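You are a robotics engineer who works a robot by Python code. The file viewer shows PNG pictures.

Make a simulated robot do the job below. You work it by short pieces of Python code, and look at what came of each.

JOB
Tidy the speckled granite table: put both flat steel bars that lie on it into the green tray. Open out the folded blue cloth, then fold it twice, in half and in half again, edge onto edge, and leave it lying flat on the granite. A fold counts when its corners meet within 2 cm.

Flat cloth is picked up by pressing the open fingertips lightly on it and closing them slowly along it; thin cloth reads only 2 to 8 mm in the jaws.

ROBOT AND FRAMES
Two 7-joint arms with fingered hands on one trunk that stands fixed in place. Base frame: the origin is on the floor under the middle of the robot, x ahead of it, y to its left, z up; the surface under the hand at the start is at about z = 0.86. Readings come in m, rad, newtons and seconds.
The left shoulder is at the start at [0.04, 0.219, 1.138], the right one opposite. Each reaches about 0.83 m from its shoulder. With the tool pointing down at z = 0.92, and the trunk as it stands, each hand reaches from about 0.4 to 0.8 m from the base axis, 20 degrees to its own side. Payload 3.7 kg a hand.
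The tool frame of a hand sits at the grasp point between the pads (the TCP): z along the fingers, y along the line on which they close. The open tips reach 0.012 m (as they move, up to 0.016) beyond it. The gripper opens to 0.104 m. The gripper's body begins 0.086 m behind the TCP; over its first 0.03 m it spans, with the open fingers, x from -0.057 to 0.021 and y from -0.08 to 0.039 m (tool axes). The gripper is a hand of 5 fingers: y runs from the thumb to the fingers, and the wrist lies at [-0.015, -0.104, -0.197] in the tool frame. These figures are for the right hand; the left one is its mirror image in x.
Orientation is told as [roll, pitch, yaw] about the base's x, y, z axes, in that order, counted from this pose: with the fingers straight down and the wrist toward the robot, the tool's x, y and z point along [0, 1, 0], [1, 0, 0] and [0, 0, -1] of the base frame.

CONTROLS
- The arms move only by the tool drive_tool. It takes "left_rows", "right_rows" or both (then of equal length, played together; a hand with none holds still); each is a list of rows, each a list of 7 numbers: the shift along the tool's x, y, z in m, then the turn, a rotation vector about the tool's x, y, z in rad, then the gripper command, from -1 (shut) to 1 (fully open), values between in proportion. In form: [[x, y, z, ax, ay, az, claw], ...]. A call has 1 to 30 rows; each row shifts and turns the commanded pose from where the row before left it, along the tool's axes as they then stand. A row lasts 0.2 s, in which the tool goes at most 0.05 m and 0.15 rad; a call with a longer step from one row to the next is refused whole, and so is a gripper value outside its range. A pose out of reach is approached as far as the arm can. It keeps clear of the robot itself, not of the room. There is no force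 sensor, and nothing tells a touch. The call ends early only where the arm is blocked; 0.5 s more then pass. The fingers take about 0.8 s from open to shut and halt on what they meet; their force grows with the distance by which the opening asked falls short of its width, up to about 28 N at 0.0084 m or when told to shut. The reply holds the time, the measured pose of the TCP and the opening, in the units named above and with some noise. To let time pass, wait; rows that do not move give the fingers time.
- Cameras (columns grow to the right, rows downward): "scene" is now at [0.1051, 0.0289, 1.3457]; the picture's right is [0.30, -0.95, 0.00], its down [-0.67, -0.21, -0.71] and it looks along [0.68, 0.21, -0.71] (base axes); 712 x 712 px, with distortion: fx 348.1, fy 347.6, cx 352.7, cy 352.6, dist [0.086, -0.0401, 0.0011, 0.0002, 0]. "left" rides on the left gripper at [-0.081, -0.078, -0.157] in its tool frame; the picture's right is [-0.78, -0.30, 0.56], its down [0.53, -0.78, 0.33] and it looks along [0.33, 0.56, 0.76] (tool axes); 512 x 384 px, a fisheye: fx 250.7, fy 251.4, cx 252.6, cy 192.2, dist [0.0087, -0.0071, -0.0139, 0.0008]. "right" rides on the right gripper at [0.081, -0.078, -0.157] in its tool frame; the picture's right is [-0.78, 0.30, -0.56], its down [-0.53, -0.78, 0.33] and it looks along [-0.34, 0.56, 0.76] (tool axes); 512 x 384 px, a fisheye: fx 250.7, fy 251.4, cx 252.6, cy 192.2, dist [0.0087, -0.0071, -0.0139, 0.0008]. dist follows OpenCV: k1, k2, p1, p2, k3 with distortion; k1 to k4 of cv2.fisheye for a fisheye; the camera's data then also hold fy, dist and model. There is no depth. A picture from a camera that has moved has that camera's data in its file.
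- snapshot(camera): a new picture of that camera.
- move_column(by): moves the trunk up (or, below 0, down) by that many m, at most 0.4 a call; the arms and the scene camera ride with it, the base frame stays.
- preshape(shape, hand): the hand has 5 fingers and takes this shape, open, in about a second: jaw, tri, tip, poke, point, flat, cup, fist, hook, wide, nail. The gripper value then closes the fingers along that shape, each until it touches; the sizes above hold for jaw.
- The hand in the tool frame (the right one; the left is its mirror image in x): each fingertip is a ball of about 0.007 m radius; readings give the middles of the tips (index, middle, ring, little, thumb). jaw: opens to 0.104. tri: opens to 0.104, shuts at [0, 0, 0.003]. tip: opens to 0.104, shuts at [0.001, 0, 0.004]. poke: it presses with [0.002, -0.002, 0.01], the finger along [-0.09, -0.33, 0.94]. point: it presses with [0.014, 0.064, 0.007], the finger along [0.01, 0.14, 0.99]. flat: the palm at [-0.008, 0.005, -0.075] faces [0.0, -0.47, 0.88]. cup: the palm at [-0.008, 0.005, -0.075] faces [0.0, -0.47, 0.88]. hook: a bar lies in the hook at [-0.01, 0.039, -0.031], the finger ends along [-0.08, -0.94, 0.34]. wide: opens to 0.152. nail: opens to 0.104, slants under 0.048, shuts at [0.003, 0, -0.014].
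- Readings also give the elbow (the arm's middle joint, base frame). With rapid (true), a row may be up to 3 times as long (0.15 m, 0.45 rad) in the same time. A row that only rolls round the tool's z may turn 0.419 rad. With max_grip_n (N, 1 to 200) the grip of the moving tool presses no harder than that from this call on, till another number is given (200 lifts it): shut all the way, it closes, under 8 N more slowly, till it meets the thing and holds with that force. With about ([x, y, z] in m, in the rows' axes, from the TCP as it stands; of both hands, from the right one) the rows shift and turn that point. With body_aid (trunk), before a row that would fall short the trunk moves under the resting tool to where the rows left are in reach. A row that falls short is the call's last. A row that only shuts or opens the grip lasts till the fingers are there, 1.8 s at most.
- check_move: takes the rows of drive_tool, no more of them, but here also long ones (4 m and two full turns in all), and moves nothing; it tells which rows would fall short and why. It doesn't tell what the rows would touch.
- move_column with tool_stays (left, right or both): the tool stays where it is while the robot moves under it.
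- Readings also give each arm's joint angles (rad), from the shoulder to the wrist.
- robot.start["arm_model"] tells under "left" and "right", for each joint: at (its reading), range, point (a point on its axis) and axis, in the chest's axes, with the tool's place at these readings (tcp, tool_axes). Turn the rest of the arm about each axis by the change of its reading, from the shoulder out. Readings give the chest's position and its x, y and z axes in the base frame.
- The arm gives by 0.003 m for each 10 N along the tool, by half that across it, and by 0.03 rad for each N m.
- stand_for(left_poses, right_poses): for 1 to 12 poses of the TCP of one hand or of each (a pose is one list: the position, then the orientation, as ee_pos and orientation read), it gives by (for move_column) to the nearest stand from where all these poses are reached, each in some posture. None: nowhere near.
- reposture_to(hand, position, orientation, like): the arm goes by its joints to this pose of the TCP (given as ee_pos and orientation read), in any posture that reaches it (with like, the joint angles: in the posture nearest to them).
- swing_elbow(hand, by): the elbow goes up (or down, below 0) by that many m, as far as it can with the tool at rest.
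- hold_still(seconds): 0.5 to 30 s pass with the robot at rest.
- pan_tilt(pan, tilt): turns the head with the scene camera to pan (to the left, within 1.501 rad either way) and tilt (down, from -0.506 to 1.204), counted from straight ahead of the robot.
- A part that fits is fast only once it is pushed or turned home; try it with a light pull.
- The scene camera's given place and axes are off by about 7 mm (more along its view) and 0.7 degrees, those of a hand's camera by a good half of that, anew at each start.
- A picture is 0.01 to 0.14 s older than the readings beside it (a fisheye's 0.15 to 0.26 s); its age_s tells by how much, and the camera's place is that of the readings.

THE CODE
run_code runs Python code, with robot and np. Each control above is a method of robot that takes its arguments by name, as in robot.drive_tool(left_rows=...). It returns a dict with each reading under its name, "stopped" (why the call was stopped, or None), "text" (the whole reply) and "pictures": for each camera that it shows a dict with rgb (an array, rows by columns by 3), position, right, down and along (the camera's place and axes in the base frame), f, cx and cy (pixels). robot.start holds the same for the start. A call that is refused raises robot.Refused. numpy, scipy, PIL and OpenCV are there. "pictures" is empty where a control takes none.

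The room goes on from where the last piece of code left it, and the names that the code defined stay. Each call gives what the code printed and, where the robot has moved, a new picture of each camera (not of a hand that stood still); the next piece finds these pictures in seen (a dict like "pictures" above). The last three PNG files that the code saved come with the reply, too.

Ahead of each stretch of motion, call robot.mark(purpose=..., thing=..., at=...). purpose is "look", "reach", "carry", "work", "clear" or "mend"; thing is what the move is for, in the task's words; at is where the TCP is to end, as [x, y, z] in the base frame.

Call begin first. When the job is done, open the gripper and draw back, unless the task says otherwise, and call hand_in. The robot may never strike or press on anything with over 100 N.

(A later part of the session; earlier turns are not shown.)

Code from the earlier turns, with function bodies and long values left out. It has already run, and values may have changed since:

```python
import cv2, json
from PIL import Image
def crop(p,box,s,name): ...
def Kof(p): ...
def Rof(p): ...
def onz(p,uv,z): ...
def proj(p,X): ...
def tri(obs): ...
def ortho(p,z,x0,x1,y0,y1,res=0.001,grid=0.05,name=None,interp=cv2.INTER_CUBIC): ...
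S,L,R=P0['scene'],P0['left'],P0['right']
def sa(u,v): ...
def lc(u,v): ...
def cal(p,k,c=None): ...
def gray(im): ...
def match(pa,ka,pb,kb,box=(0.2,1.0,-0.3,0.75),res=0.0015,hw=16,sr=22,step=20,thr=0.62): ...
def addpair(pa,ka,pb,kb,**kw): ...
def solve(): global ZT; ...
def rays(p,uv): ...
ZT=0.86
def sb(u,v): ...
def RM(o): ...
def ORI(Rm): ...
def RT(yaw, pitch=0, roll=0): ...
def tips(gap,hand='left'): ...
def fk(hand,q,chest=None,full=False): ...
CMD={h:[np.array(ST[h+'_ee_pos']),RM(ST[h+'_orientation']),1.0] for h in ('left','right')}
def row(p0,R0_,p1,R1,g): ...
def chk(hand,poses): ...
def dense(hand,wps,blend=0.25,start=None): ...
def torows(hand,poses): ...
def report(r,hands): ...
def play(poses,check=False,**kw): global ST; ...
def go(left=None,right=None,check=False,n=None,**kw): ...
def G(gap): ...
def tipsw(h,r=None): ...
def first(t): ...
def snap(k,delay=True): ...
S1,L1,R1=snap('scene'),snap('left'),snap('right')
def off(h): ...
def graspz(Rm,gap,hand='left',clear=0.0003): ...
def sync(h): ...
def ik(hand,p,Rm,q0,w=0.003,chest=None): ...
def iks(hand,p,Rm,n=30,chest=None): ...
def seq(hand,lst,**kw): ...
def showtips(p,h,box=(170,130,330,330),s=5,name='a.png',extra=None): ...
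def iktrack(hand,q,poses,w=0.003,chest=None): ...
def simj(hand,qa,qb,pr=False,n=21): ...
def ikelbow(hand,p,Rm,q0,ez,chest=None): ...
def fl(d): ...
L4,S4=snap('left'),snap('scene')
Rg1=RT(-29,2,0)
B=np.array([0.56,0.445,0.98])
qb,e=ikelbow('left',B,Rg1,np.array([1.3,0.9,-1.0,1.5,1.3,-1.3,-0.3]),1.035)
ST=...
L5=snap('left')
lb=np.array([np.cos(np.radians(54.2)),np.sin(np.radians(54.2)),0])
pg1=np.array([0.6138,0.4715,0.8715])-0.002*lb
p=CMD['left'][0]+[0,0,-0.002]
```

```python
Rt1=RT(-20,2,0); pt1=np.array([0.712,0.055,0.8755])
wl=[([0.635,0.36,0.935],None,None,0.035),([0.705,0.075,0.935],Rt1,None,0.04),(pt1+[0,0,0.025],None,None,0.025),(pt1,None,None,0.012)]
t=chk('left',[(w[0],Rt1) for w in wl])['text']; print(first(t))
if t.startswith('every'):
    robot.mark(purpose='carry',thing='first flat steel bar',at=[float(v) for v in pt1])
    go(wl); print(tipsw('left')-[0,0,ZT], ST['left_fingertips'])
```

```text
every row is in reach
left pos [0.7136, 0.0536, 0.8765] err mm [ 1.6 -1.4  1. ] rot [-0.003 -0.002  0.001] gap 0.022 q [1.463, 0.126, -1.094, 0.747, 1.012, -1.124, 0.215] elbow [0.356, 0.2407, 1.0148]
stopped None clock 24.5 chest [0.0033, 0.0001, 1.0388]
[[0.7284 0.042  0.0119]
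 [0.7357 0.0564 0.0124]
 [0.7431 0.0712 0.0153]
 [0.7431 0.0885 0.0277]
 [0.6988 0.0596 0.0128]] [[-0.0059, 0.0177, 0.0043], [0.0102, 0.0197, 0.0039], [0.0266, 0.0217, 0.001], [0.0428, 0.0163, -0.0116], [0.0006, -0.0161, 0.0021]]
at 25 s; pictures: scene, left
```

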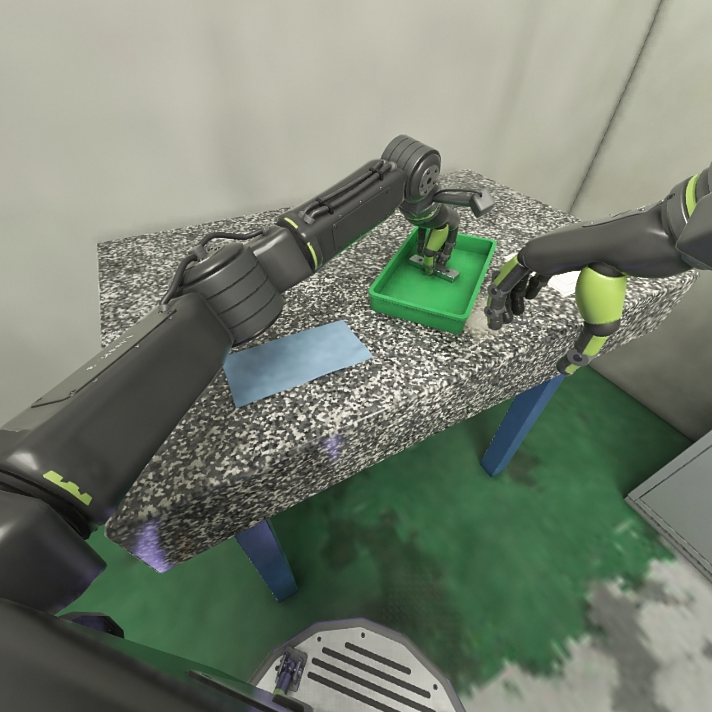

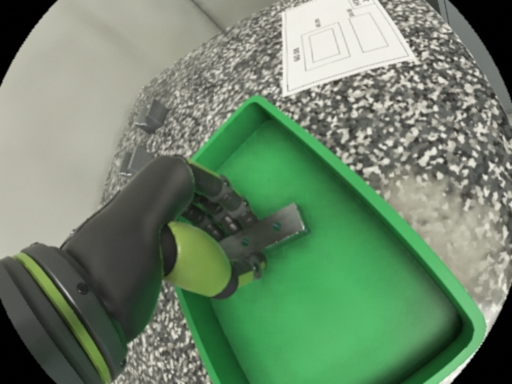

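```python
robot.mark(purpose='clear',thing='first flat steel bar',at=[0.71,0.06,0.93])
seq('left',[(CMD['left'][0]+[0,0,-0.001],None,G(0.02)),(None,None,G(0.04)),(None,None,G(0.046))])
Rg2=RT(20,1,4)
wl=[([0.712,0.06,0.935],None,None,0.03),([0.735,0.26,0.935],Rg2,1.0,0.04)]
t=chk('left',[(w[0],w[1] if w[1] is not None else Rt1) for w in wl]+[([0.748,0.267,0.857],Rg2)])['text']; print(first(t))
if ST['left_finger_gap']>0.035:
    robot.mark(purpose='reach',thing='second flat steel bar',at=[0.748,0.267,0.86])
    go(wl)
    if t.startswith('every'):
        ST=robot.preshape(shape='wide',hand='left'); print(ST['text'])
```

```text
left pos [0.7133, 0.0527, 0.8771] err mm [ 1.3 -2.3  2.6] rot [-0.003  0.002 -0.   ] gap 0.0496 q [1.466, 0.119, -1.093, 0.735, 1.016, -1.124, 0.209] elbow [0.3552, 0.2382, 1.0164]
stopped None clock 26.4 chest [0.0028, -0.0001, 1.0388]
every row is in reach
left pos [0.7368, 0.259, 0.9352] err mm [ 1.8 -1.   0.2] rot [-0.005  0.004  0.001] gap 0.1002 q [1.574, 0.335, -1.082, 0.661, 0.85, -1.285, 0.639] elbow [0.3438, 0.3079, 1.051]
stopped None clock 28.6 chest [0.0021, 0.0006, 1.0431]
clock: 29.5
left_ee_pos: [0.736, 0.2586, 0.9334]
left_orientation: [-0.072, -0.014, 0.347]
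left_finger_gap: 0.1507
left_shape: wide
left_fingertips: [[-0.0063, 0.0822, -0.0132], [0.0107, 0.0809, -0.0116], [0.0281, 0.0807, -0.0151], [0.0451, 0.0736, -0.0328], [-0.0004, -0.0827, -0.0138]]
left_joint angles: [1.574, 0.335, -1.084, 0.663, 0.85, -1.285, 0.639]
left_elbow: [0.3438, 0.3079, 1.051]
right_ee_pos: [0.4015, -0.0629, 0.9995]
right_orientation: [-0.001, 0.0, 0.875]
right_finger_gap: 0.0606
right_shape: jaw
right_fingertips: [[0.0057, 0.0371, 0.0035], [-0.0119, 0.0386, 0.0039], [-0.0267, 0.0371, 0.0002], [-0.0428, 0.0411, -0.0123], [0.0007, -0.0383, 0.0034]]
right_joint angles: [1.63, 0.702, -1.07, 2.07, -1.588, 1.459, -2.625]
right_elbow: [0.2914, -0.4128, 1.0657]
trunk travel left (down, up): [-0.279, 0.192]
chest position: [0.0021, 0.0004, 1.0431]
chest axes: [[1.0, 0.0, -0.0025], [0.0, 1.0, 0.0], [0.0025, 0.0, 1.0]]
head pan, tilt: [0.305, 0.784]
at 29 s; pictures: scene, left
```

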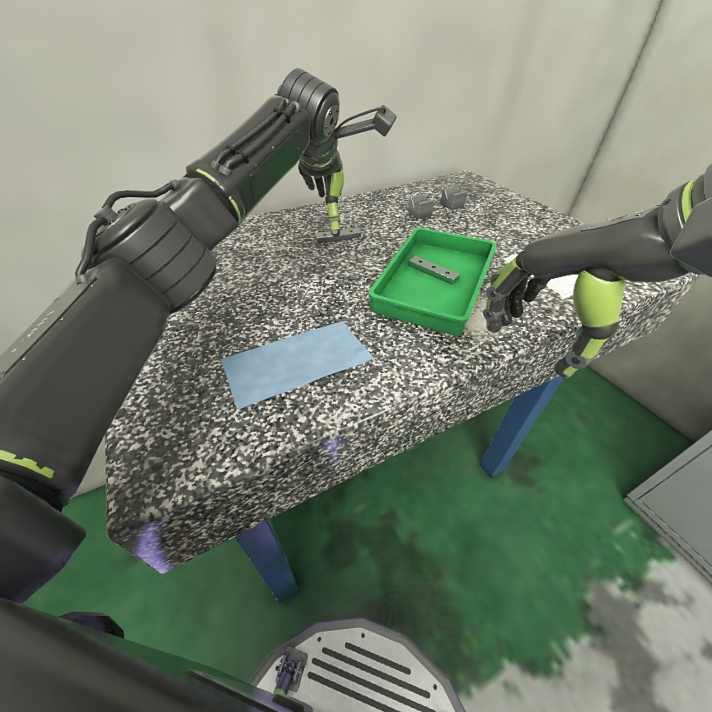

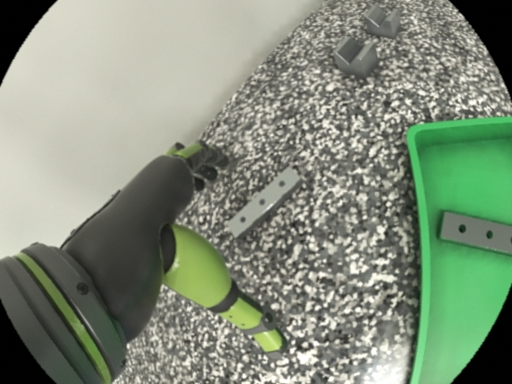

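```python
L6=snap('left')
addpair(S,'scene',L6,'left',box=(0.55,1.0,0.1,0.6),res=0.001,sr=10,step=16); addpair(S,'scene',L5,'left',box=(0.3,1.0,0.1,0.75),sr=8); solve()
ortho(cal(L6,'left'),ZT+0.012,0.73,0.87,0.20,0.38,res=0.0002,grid=0.02,name='a.png')
print(tipsw('left')-[0,0,ZT])
```

```text
scene left 329
scene left 204
scene left 337 med err mm 0.15321815643469475
scene right 255 med err mm 0.16788572889684222
left right 231 med err mm 0.17876012433264635
scene left 261 med err mm 0.2220722382096813
scene right 287 med err mm 0.21551695268012094
left left 205 med err mm 0.24859006582369803
right right 188 med err mm 0.257354662578453
scene scene 176 med err mm 0.07386270780046401
left left 330 med err mm 0.16190399713363837
scene left 259 med err mm 0.19918972504440935
scene scene 172 med err mm 0.12118399964239483
scene left 211 med err mm 0.26380654493460737
scene scene 169 med err mm 0.11059259074576525
scene left 329 med err mm 0.19401514528434063
scene left 204 med err mm 0.13265327421840675
{'scene': array([ 0.001 ,  0.0064,  0.0117, -0.0078,  0.0002, -0.0025]), 'left': array([ 0.0024, -0.0049, -0.0035, -0.0029,  0.009 ,  0.0007]), 'right': array([ 0.0019,  0.0001,  0.0055, -0.0031, -0.    , -0.0006])} 0.860189070166587 sd z 0.0009669332452950562
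[[0.8149 0.2815 0.088 ]
 [0.808  0.2969 0.0851]
 [0.8018 0.3134 0.0874]
 [0.7887 0.328  0.1037]
 [0.6579 0.231  0.0858]]
at 29 s; pictures: a.png
```

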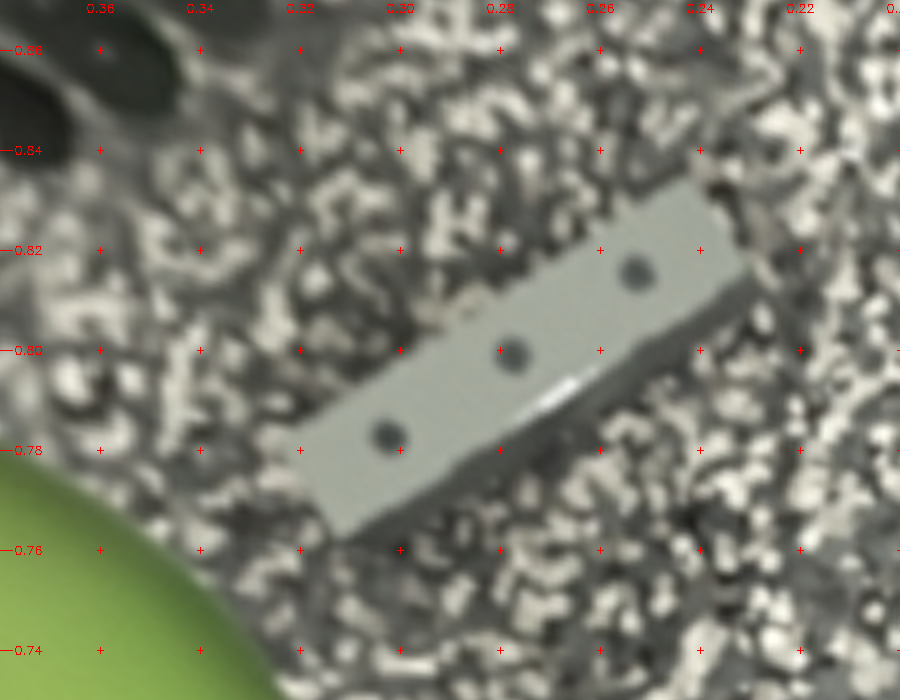

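```python
def GW(gap): return 2*gap/0.152-1
p=CMD['left'][0]+[0.010,0.004,0]; p[2]=0.8564+0.0005
n,smp=dense('left',[(p+[0,0,0.035],None,None,0.025),(p,None,None,0.014)])
poses=smp(n)+[(p+[0,0,0.002],Rg2,GW(0.140))]
play({'left':poses}); print(tipsw('left')-[0,0,ZT], ST['left_fingertips'])
```

```text
left pos [0.7456, 0.2632, 0.8595] err mm [ 0.6 -0.8  0.6] rot [-0.006  0.004 -0.   ] gap 0.1415 q [1.454, 0.321, -1.075, 0.613, 0.812, -1.147, 0.642] elbow [0.3449, 0.3019, 1.016]
stopped None clock 31.5 chest [0.0018, 0.0004, 1.0432]
[[0.8163 0.2835 0.0075]
 [0.8132 0.3004 0.0073]
 [0.8078 0.317  0.0104]
 [0.7983 0.3319 0.0284]
 [0.6763 0.2378 0.0056]] [[-0.0056, 0.0735, -0.0069], [0.0113, 0.0763, -0.0079], [0.0284, 0.077, -0.0123], [0.0443, 0.0733, -0.0316], [-0.0007, -0.0737, -0.0071]]
at 32 s; pictures: scene, left
```

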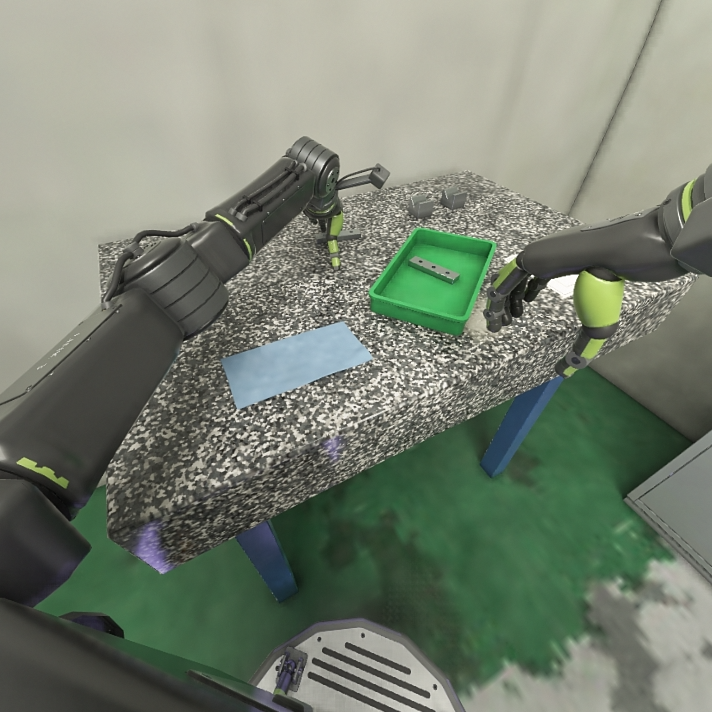

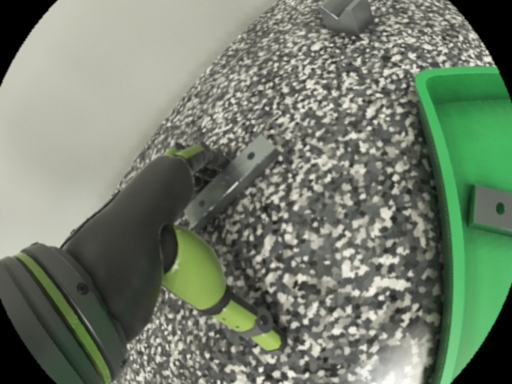

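```python
p=CMD['left'][0].copy(); yt=Rg2[:,1]*[1,1,0]
lst=[(p+[0,0,0.005],None,GW(0.128)),(p+[0,0,0.009],None,GW(0.116)),(p+[0,0,0.0118],None,GW(0.103))]
for k,g in enumerate((0.088,0.073,0.058,0.044)): lst.append((p+[0,0,0.0122]-0.002*(k+1)*yt,None,GW(g)))
seq('left',lst); print(tipsw('left')-[0,0,ZT], ST['left_fingertips'])
L7=snap('left'); showtips(L7,'left'); ortho(cal(L7,'left'),ZT+0.012,0.68,0.82,0.18,0.36,res=0.0002,grid=0.02,name='b.png')
```

```text
left pos [0.7388, 0.2596, 0.8725] err mm [ 1.3 -1.7  1.4] rot [-0.005  0.003 -0.002] gap 0.1063 q [1.459, 0.358, -1.105, 0.7, 0.826, -1.185, 0.688] elbow [0.3439, 0.3144, 1.0214]
stopped None clock 33.6 chest [0.0028, -0.0001, 1.0455]
[[0.7916 0.2719 0.01  ]
 [0.7905 0.2887 0.01  ]
 [0.7851 0.3054 0.0116]
 [0.7773 0.3205 0.0283]
 [0.6977 0.2438 0.0086]] [[-0.0061, 0.0538, 0.0035], [0.01, 0.0585, 0.0023], [0.0274, 0.0591, -0.0005], [0.043, 0.0571, -0.0184], [-0.0006, -0.0441, 0.0032]]
at 34 s; pictures: scene, left, a.png, b.png
```

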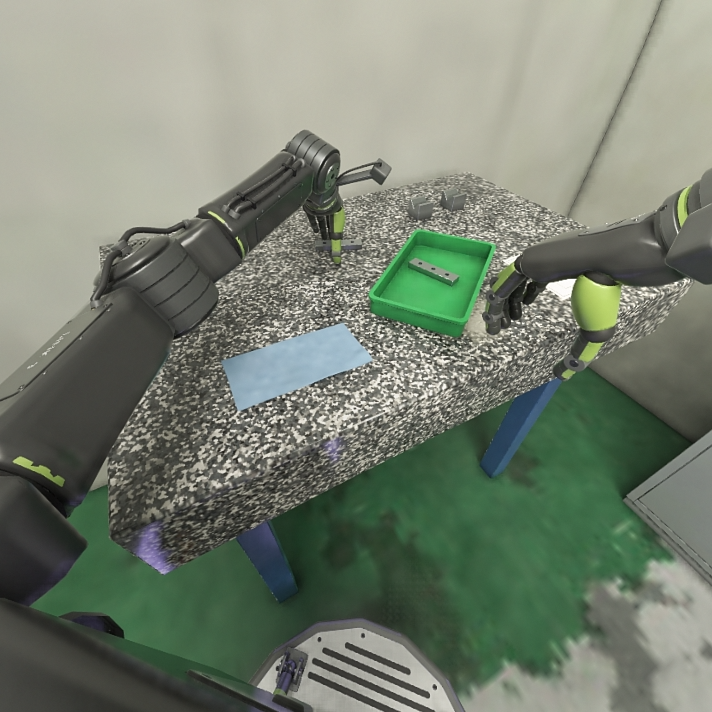

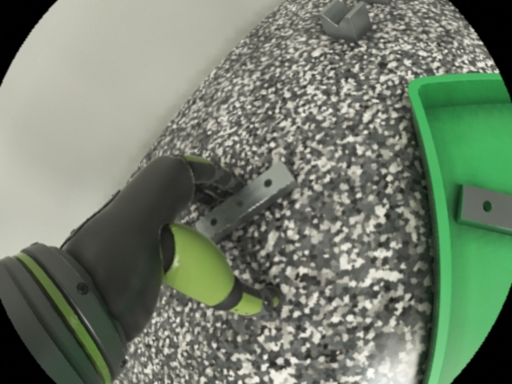

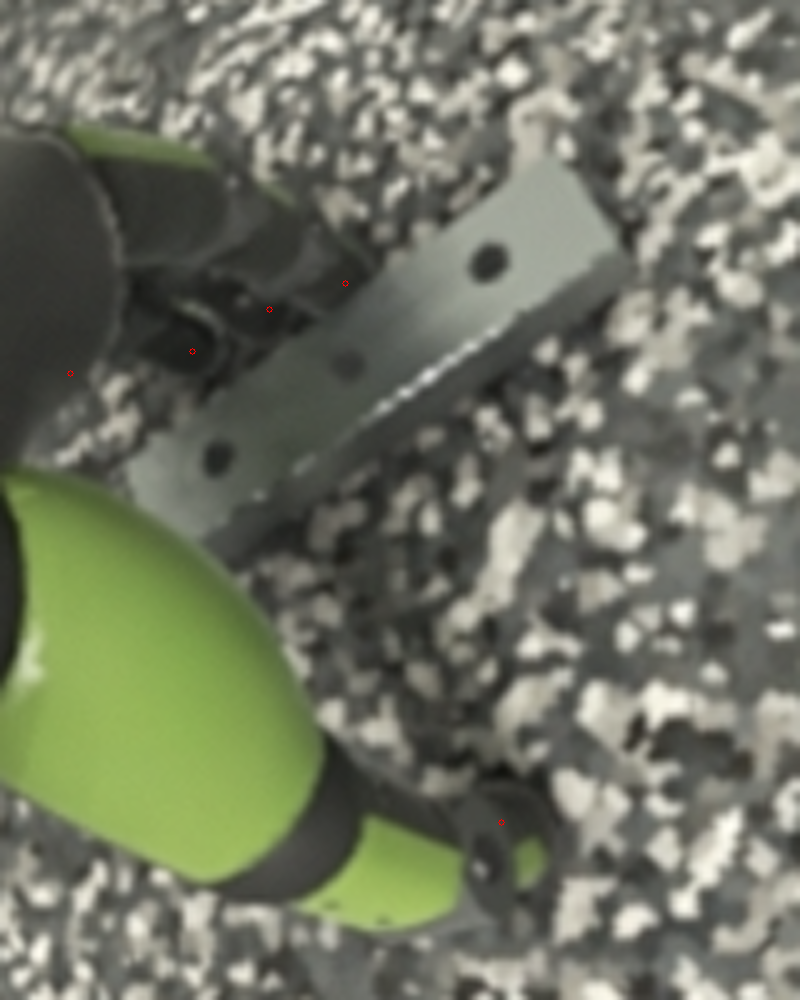

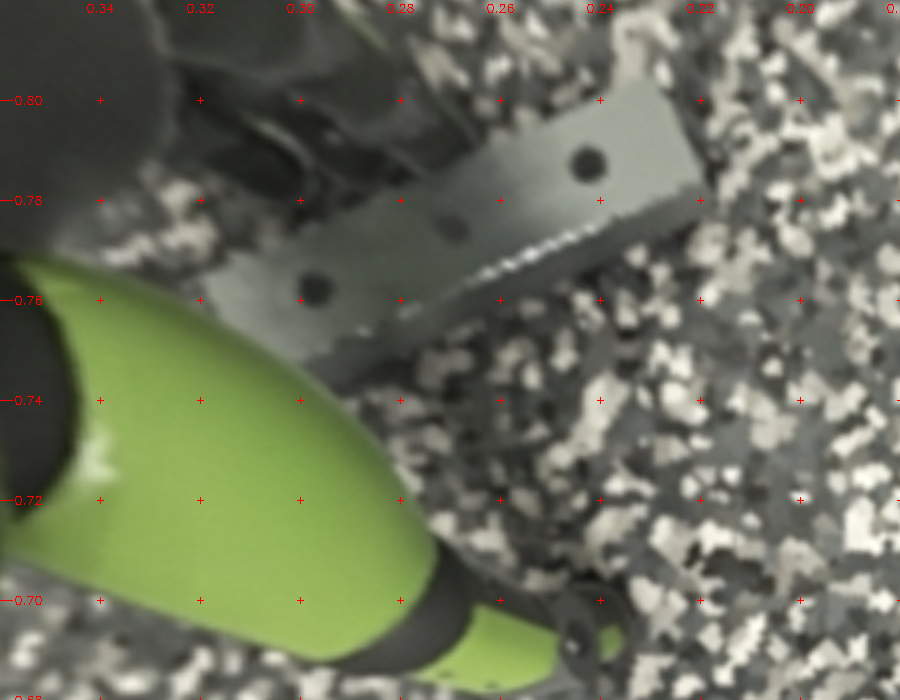

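```python
print(robot.check_move(left_rows=[[0,0,0,0,0,0,CMD['left'][2]]])['text'])
print(ST['text'])
for d in (0.01,0.02,0.03):
    print(d,first(chk('left',[(CMD['left'][0]+d*yt,Rg2)])['text']))
```

```text
every row is in reach
left fingertips at the last pose, as now bent (base frame): [[0.772, 0.267, 0.868], [0.771, 0.285, 0.867], [0.767, 0.301, 0.87], [0.762, 0.316, 0.882], [0.714, 0.252, 0.868]]
clock: 33.6
left_ee_pos: [0.7388, 0.2596, 0.8725]
left_orientation: [-0.073, -0.013, 0.347]
left_finger_gap: 0.1063
left_shape: wide
left_fingertips: [[-0.0061, 0.0538, 0.0035], [0.01, 0.0585, 0.0023], [0.0274, 0.0591, -0.0005], [0.043, 0.0571, -0.0184], [-0.0006, -0.0441, 0.0032]]
left_joint angles: [1.459, 0.358, -1.105, 0.7, 0.826, -1.185, 0.688]
left_elbow: [0.3439, 0.3144, 1.0214]
right_ee_pos: [0.4013, -0.063, 0.9996]
right_orientation: [-0.002, 0.001, 0.874]
right_finger_gap: 0.0606
right_shape: jaw
right_fingertips: [[0.0057, 0.0371, 0.0035], [-0.0119, 0.0386, 0.0039], [-0.0267, 0.0371, 0.0002], [-0.0428, 0.0411, -0.0123], [0.0007, -0.0383, 0.0034]]
right_joint angles: [1.621, 0.705, -1.073, 2.077, -1.597, 1.454, -2.623]
right_elbow: [0.2966, -0.4119, 1.0699]
left joints allow a turn about the tool's z of: [0.698, -0.524]
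trunk travel left (down, up): [-0.279, 0.192]
chest position: [0.0028, -0.0001, 1.0455]
chest axes: [[1.0, 0.0, -0.0023], [0.0, 1.0, 0.0001], [0.0023, -0.0001, 1.0]]
head pan, tilt: [0.305, 0.784]
0.01 every row is in reach
0.02 every row is in reach
0.03 left hand would fall short: row 1 (row 1: the arm is stretched; short by 0.005 m and 0.0 rad; no clear posture reaches the last pose from here; it does with the tool turned by [0.175, -0.489, 0.035] rad about the base axes; with body_aid the robot looks for a place from which the rows are in reach)
at 34 s; pictures: scene, left
```

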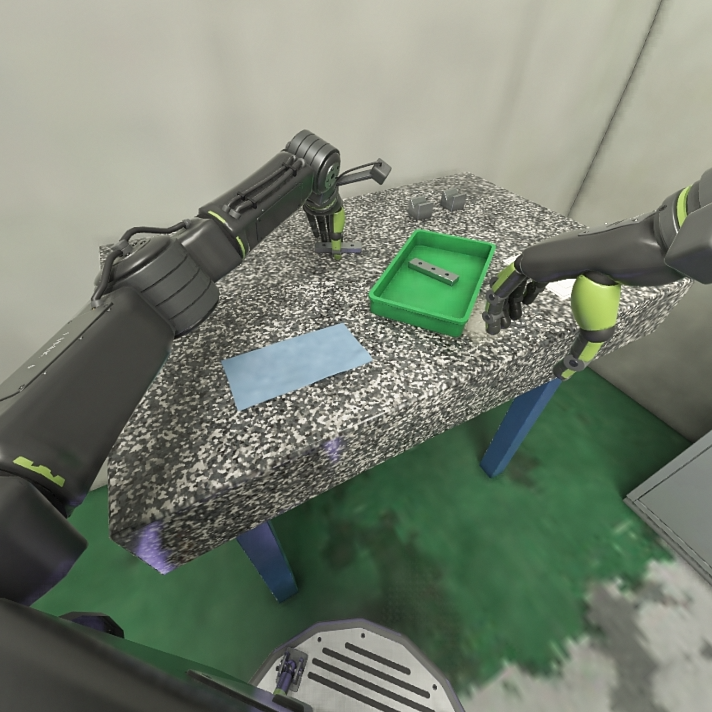

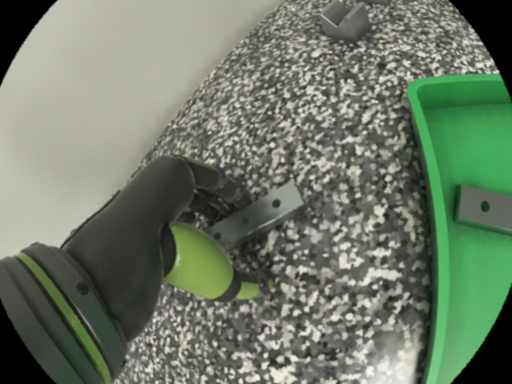

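```python
p=CMD['left'][0]+0.003*yt+[0,0,-0.0005]
seq('left',[(p,None,GW(0.035)),(None,None,-1)],max_grip_n=15)
print(tipsw('left')-[0,0,ZT], ST['left_fingertips'])
if 0.018<ST['left_finger_gap']<0.031:
    robot.mark(purpose='carry',thing='second flat steel bar',at=[0.64,0.066,0.875])
    seq('left',[(p+[0,0,0.007],None,None),(p+[-0.002,-0.002,0.02],None,None),(p+[-0.008,-0.01,0.035],None,None)])
    print(tipsw('left')-[0,0,ZT], ST['left_fingertips'])
L7=snap('left');showtips(L7,'left'); ortho(cal(seen['scene'],'scene'),ZT+0.015,0.54,0.86,-0.08,0.18,res=0.0004,grid=0.02,name='b.png');
```

```text
left pos [0.7428, 0.262, 0.8723] err mm [ 2.5 -0.3  1.7] rot [-0.004 -0.    -0.004] gap 0.0278 q [1.464, 0.346, -1.101, 0.668, 0.829, -1.171, 0.668] elbow [0.3433, 0.3086, 1.0237]
stopped None clock 35.0 chest [0.0025, -0.0002, 1.0455]
[[0.7636 0.2633 0.0092]
 [0.76   0.2799 0.0082]
 [0.7564 0.2959 0.0107]
 [0.7449 0.3096 0.0211]
 [0.7297 0.2561 0.0115]] [[-0.0056, 0.02, 0.0037], [0.0113, 0.0222, 0.0034], [0.0274, 0.0242, -0.0002], [0.0433, 0.0182, -0.0119], [-0.0011, -0.0143, 0.0005]]
left pos [0.7332, 0.2512, 0.906] err mm [ 0.9 -1.1  0.4] rot [-0.003  0.003 -0.002] gap 0.0246 q [1.503, 0.365, -1.089, 0.756, 0.822, -1.267, 0.703] elbow [0.3446, 0.3168, 1.0319]
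stopped None clock 36.9 chest [0.0036, -0.0004, 1.0462]
[[0.754  0.2525 0.0428]
 [0.7505 0.2687 0.0413]
 [0.7467 0.2852 0.0444]
 [0.7329 0.2981 0.0538]
 [0.7213 0.2437 0.0442]] [[-0.0056, 0.02, 0.0037], [0.0109, 0.0222, 0.004], [0.0274, 0.0242, -0.0002], [0.0435, 0.0158, -0.0109], [-0.0029, -0.0138, 0.0016]]
at 37 s; pictures: scene, left, a.png, b.png
```

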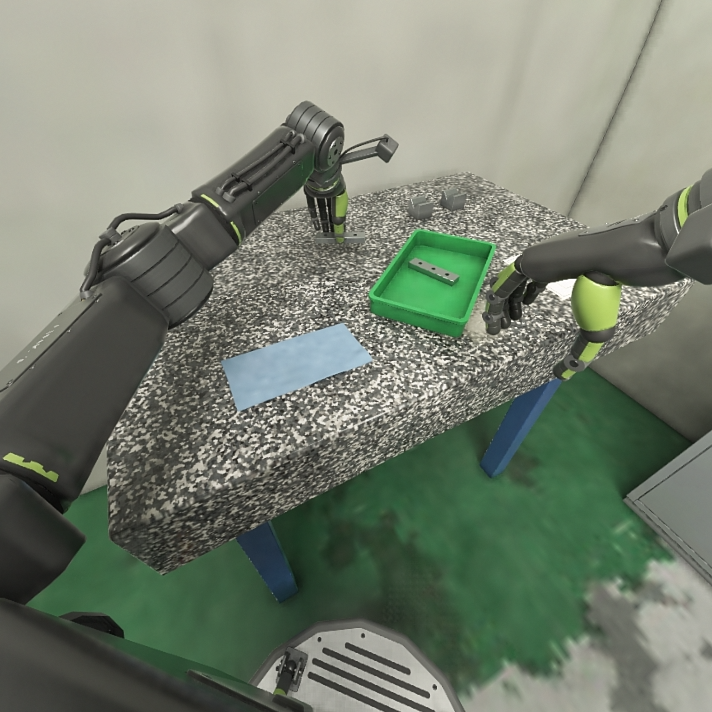

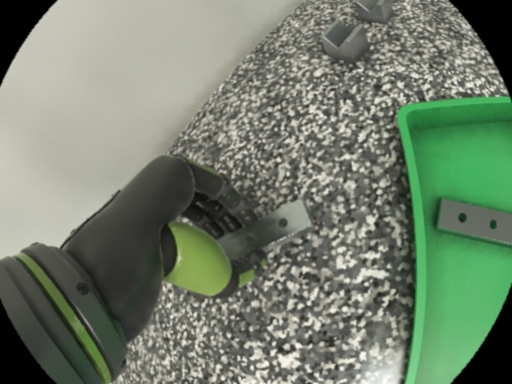

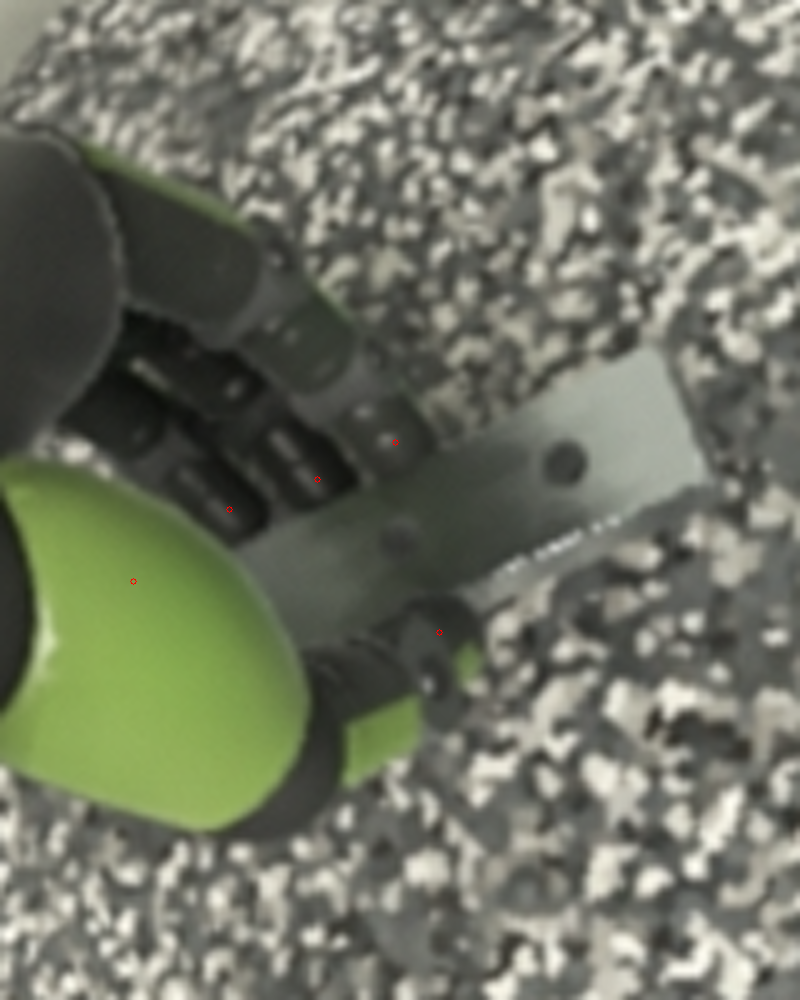

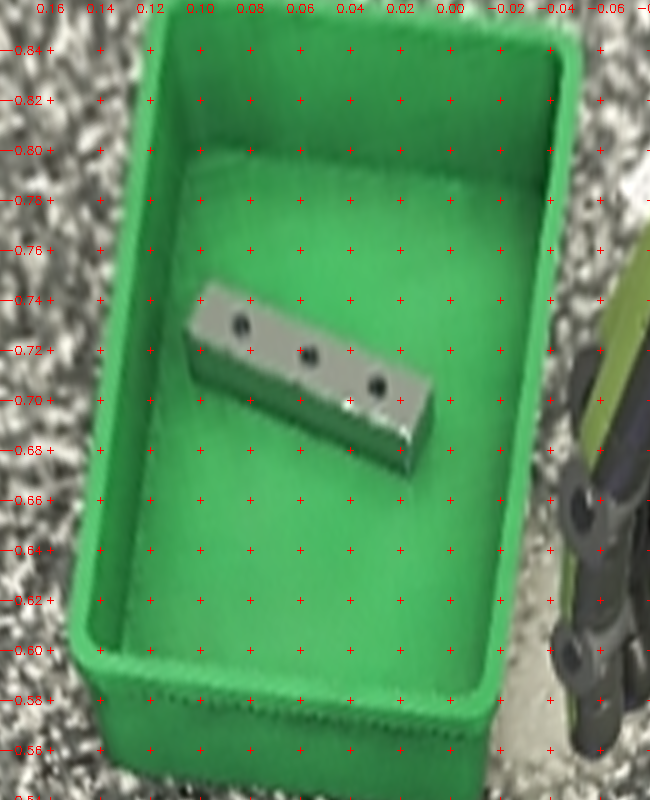

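```python
Rt2=RT(-20,1,4); pt2=np.array([0.643,0.063,0.8755])
wl=[([0.715,0.215,0.933],RT(12,1,4),None,0.035),(pt2+[0.002,0.006,0.057],Rt2,None,0.04),(pt2+[0,0,0.025],None,None,0.025),(pt2,None,None,0.012)]
t=chk('left',[(w[0],Rt2 if w[1] is None else w[1]) for w in wl])['text']; print(first(t))
if t.startswith('every'):
    robot.mark(purpose='carry',thing='second flat steel bar',at=[float(v) for v in pt2])
    go(wl); print(tipsw('left')-[0,0,ZT], ST['left_fingertips'])
```

```text
every row is in reach
left pos [0.6441, 0.0616, 0.8772] err mm [ 1.1 -1.4  1.7] rot [-0.003 -0.001  0.001] gap 0.0241 q [1.356, 0.358, -1.091, 1.25, 1.011, -1.246, 0.468] elbow [0.3378, 0.3139, 0.9865]
stopped None clock 39.5 chest [0.0014, -0.0001, 1.0458]
[[0.661  0.0493 0.0141]
 [0.6674 0.0641 0.0128]
 [0.6754 0.0795 0.0157]
 [0.6739 0.0978 0.0251]
 [0.6301 0.0635 0.0154]] [[-0.0056, 0.02, 0.0037], [0.0106, 0.021, 0.0039], [0.0276, 0.0233, -0.0002], [0.0435, 0.0158, -0.0109], [-0.0029, -0.0138, 0.0016]]
at 39 s; pictures: scene, left
```

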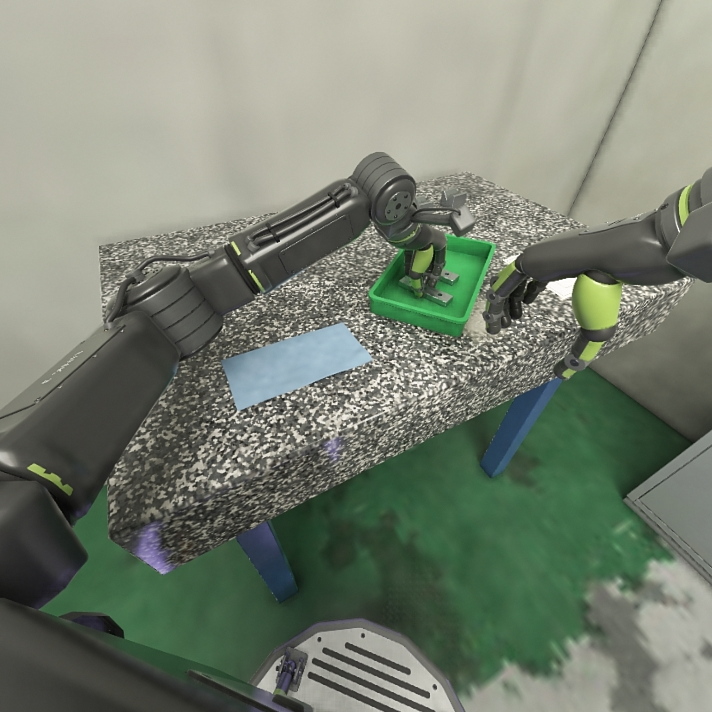

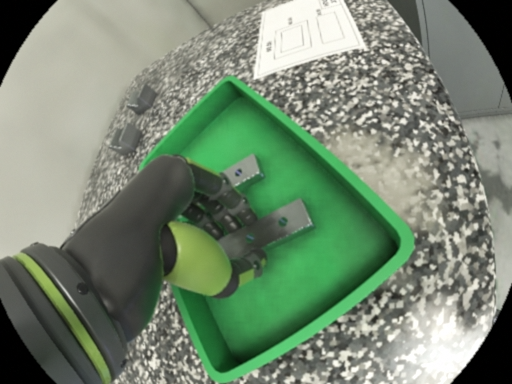

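```python
def enh(p,box,s,name=None,lo=None,hi=None):
    a=p['rgb'][box[1]:box[3],box[0]:box[2]].astype(np.float32)
    a=cv2.resize(a,None,fx=s,fy=s,interpolation=cv2.INTER_CUBIC)
    m=(a[...,2]-a[...,0])>25; med=np.median(a[m],0)
    o=np.clip((a-med)*3+170,0,255).astype(np.uint8)
    if name: Image.fromarray(o).save(name)
    return o
enh(L4,(412,45,492,145),10,'a.png')
ss=[snap('scene') for _ in range(8)]; Sa=dict(ss[0]); Sa['rgb']=np.mean([s['rgb'] for s in ss],0).astype(np.uint8)
enh(Sa,(212,312,382,422),7,'b.png')
enh(R1,(100,30,235,140),8,'c.png');
```

```text
at 39 s; pictures: a.png, b.png, c.png
```

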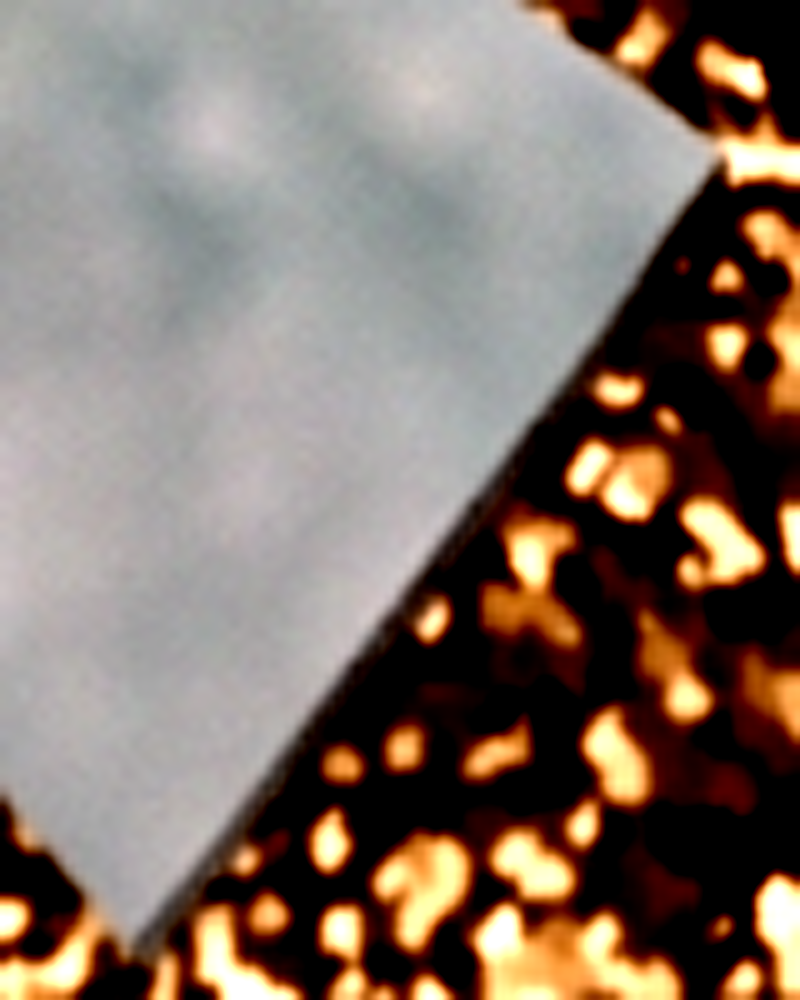

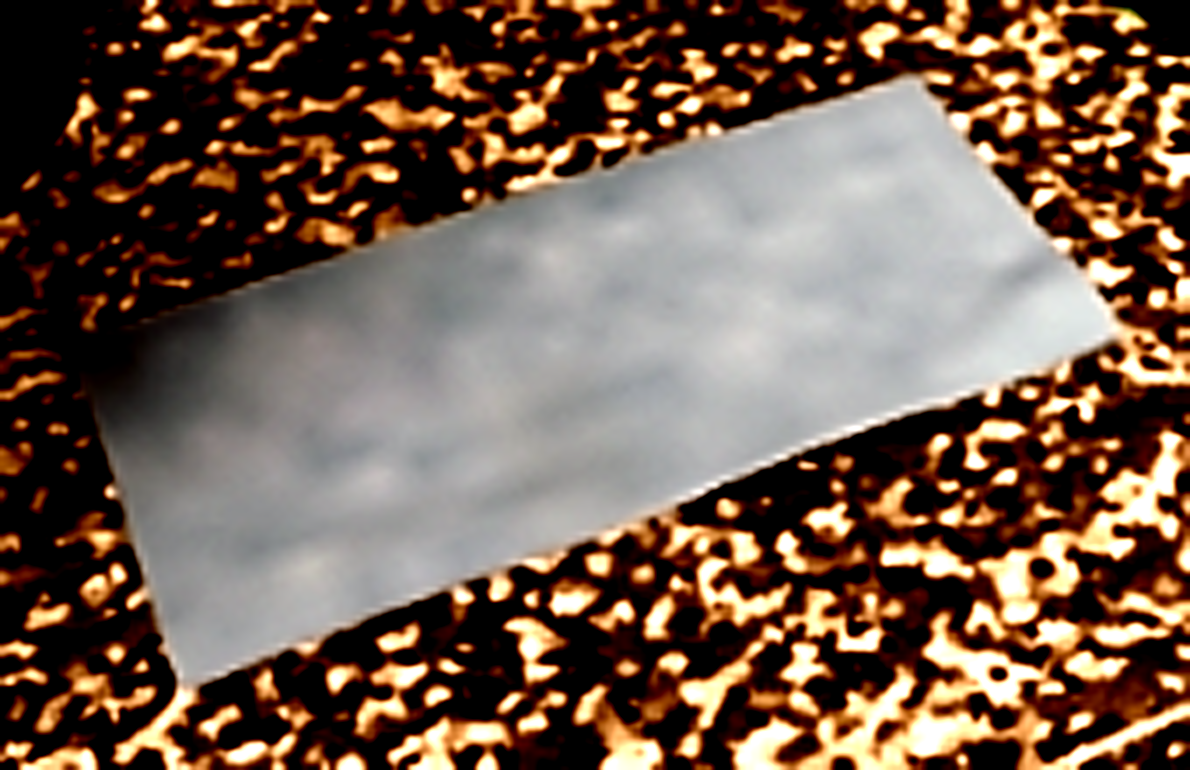

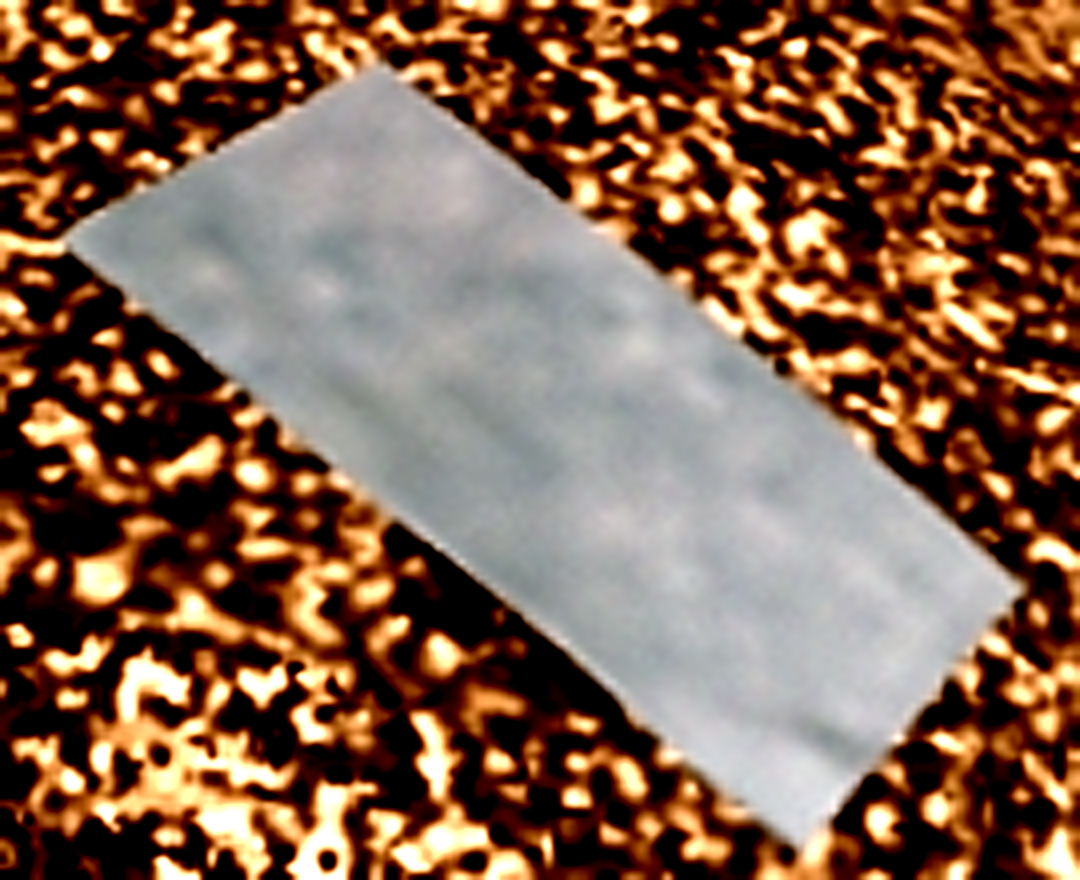

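```python
crop(L4,(412,45,492,145),10,'a.png')
crop(L5,(415,65,512,245),6,'b.png')
print(L4['position'],L5['position'])
ortho(cal(L4,'left'),ZT+0.003,0.30,0.42,0.22,0.36,res=0.00015,grid=0.02,name='c.png');
```

```text
[0.2862 0.3723 1.0736] [0.4473 0.4148 1.1332]
at 39 s; pictures: a.png, b.png, c.png
```

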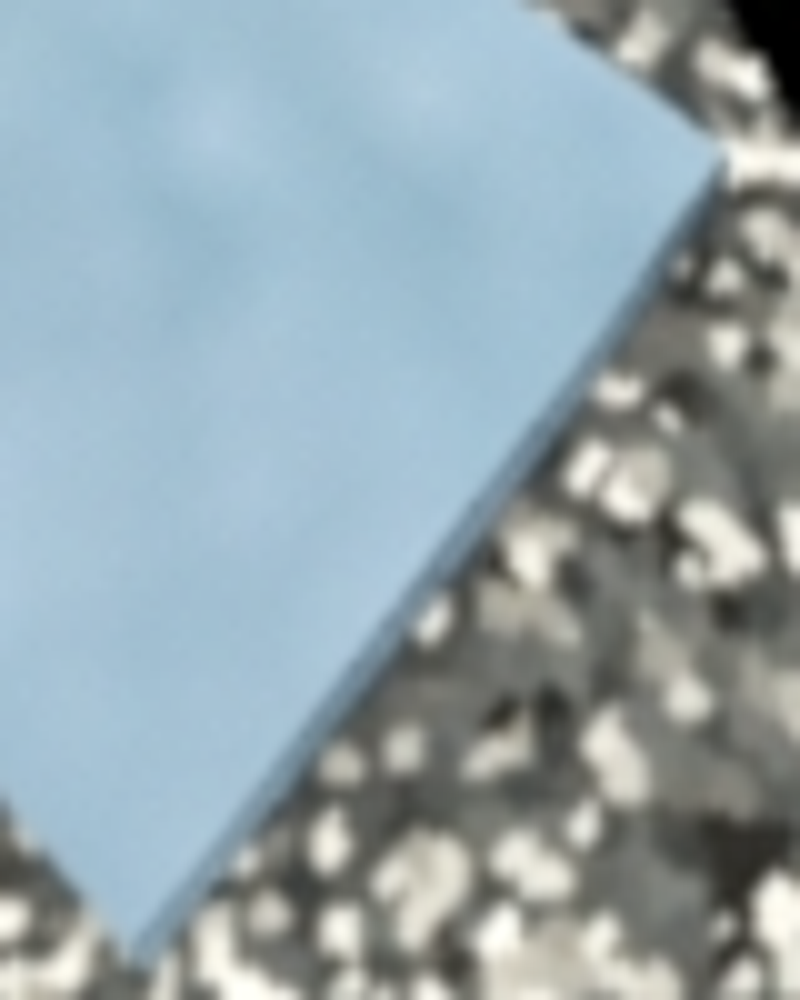

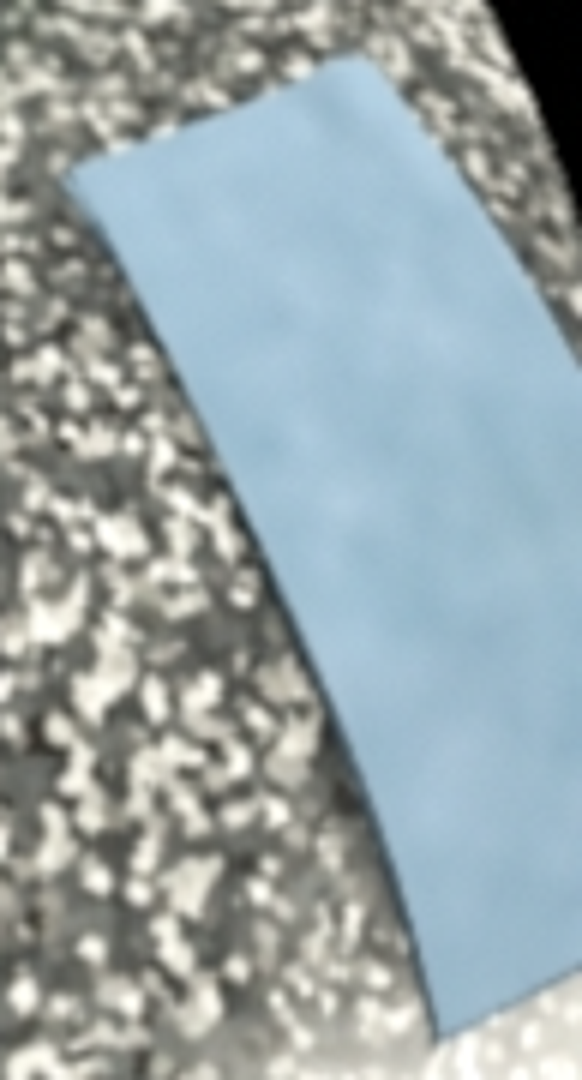

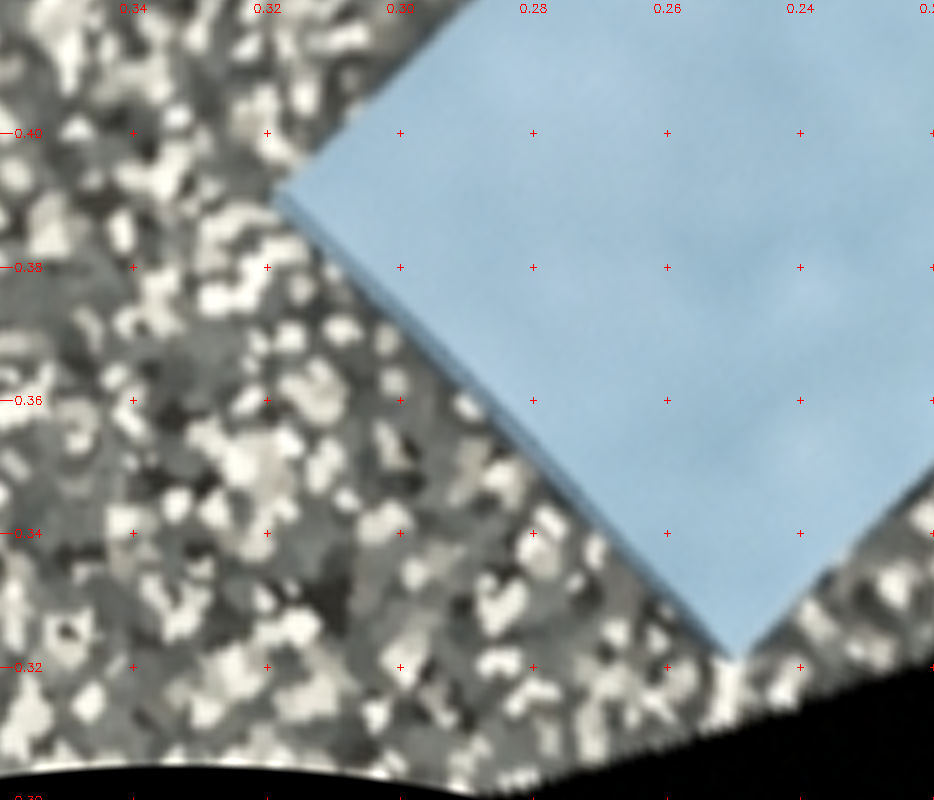

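```python
robot.mark(purpose='clear',thing='second flat steel bar',at=[0.644,0.062,0.965])
seq('left',[(CMD['left'][0]+[0,0,-0.0015],None,GW(0.02)),(None,None,GW(0.04)),(None,None,GW(0.046))])
if ST['left_finger_gap']>0.035:
    ST=robot.move_column(by=0.09); sync('left'); sync('right'); report(ST,['left','right'])
```

```text
left pos [0.6454, 0.0627, 0.876] err mm [ 2.4 -0.3  2. ] rot [-0.002 -0.002  0.001] gap 0.0502 q [1.354, 0.356, -1.091, 1.246, 1.011, -1.244, 0.468] elbow [0.3383, 0.3127, 0.9914]
stopped None clock 41.4 chest [0.0011, -0.0002, 1.0458]
left pos [0.644, 0.0616, 0.9633] err mm [0. 0. 0.] rot [0. 0. 0.] gap 0.046 q [1.354, 0.36, -1.094, 1.255, 1.012, -1.243, 0.473] elbow [0.3378, 0.3134, 1.0794]
right pos [0.4004, -0.0627, 1.0888] err mm [0. 0. 0.] rot [0. 0. 0.] gap 0.0606 q [1.628, 0.705, -1.073, 2.075, -1.59, 1.456, -2.621] elbow [0.2906, -0.4102, 1.1564]
stopped None clock 43.0 chest [0.0029, -0.0, 1.1343]
at 43 s; pictures: scene, right, left
```

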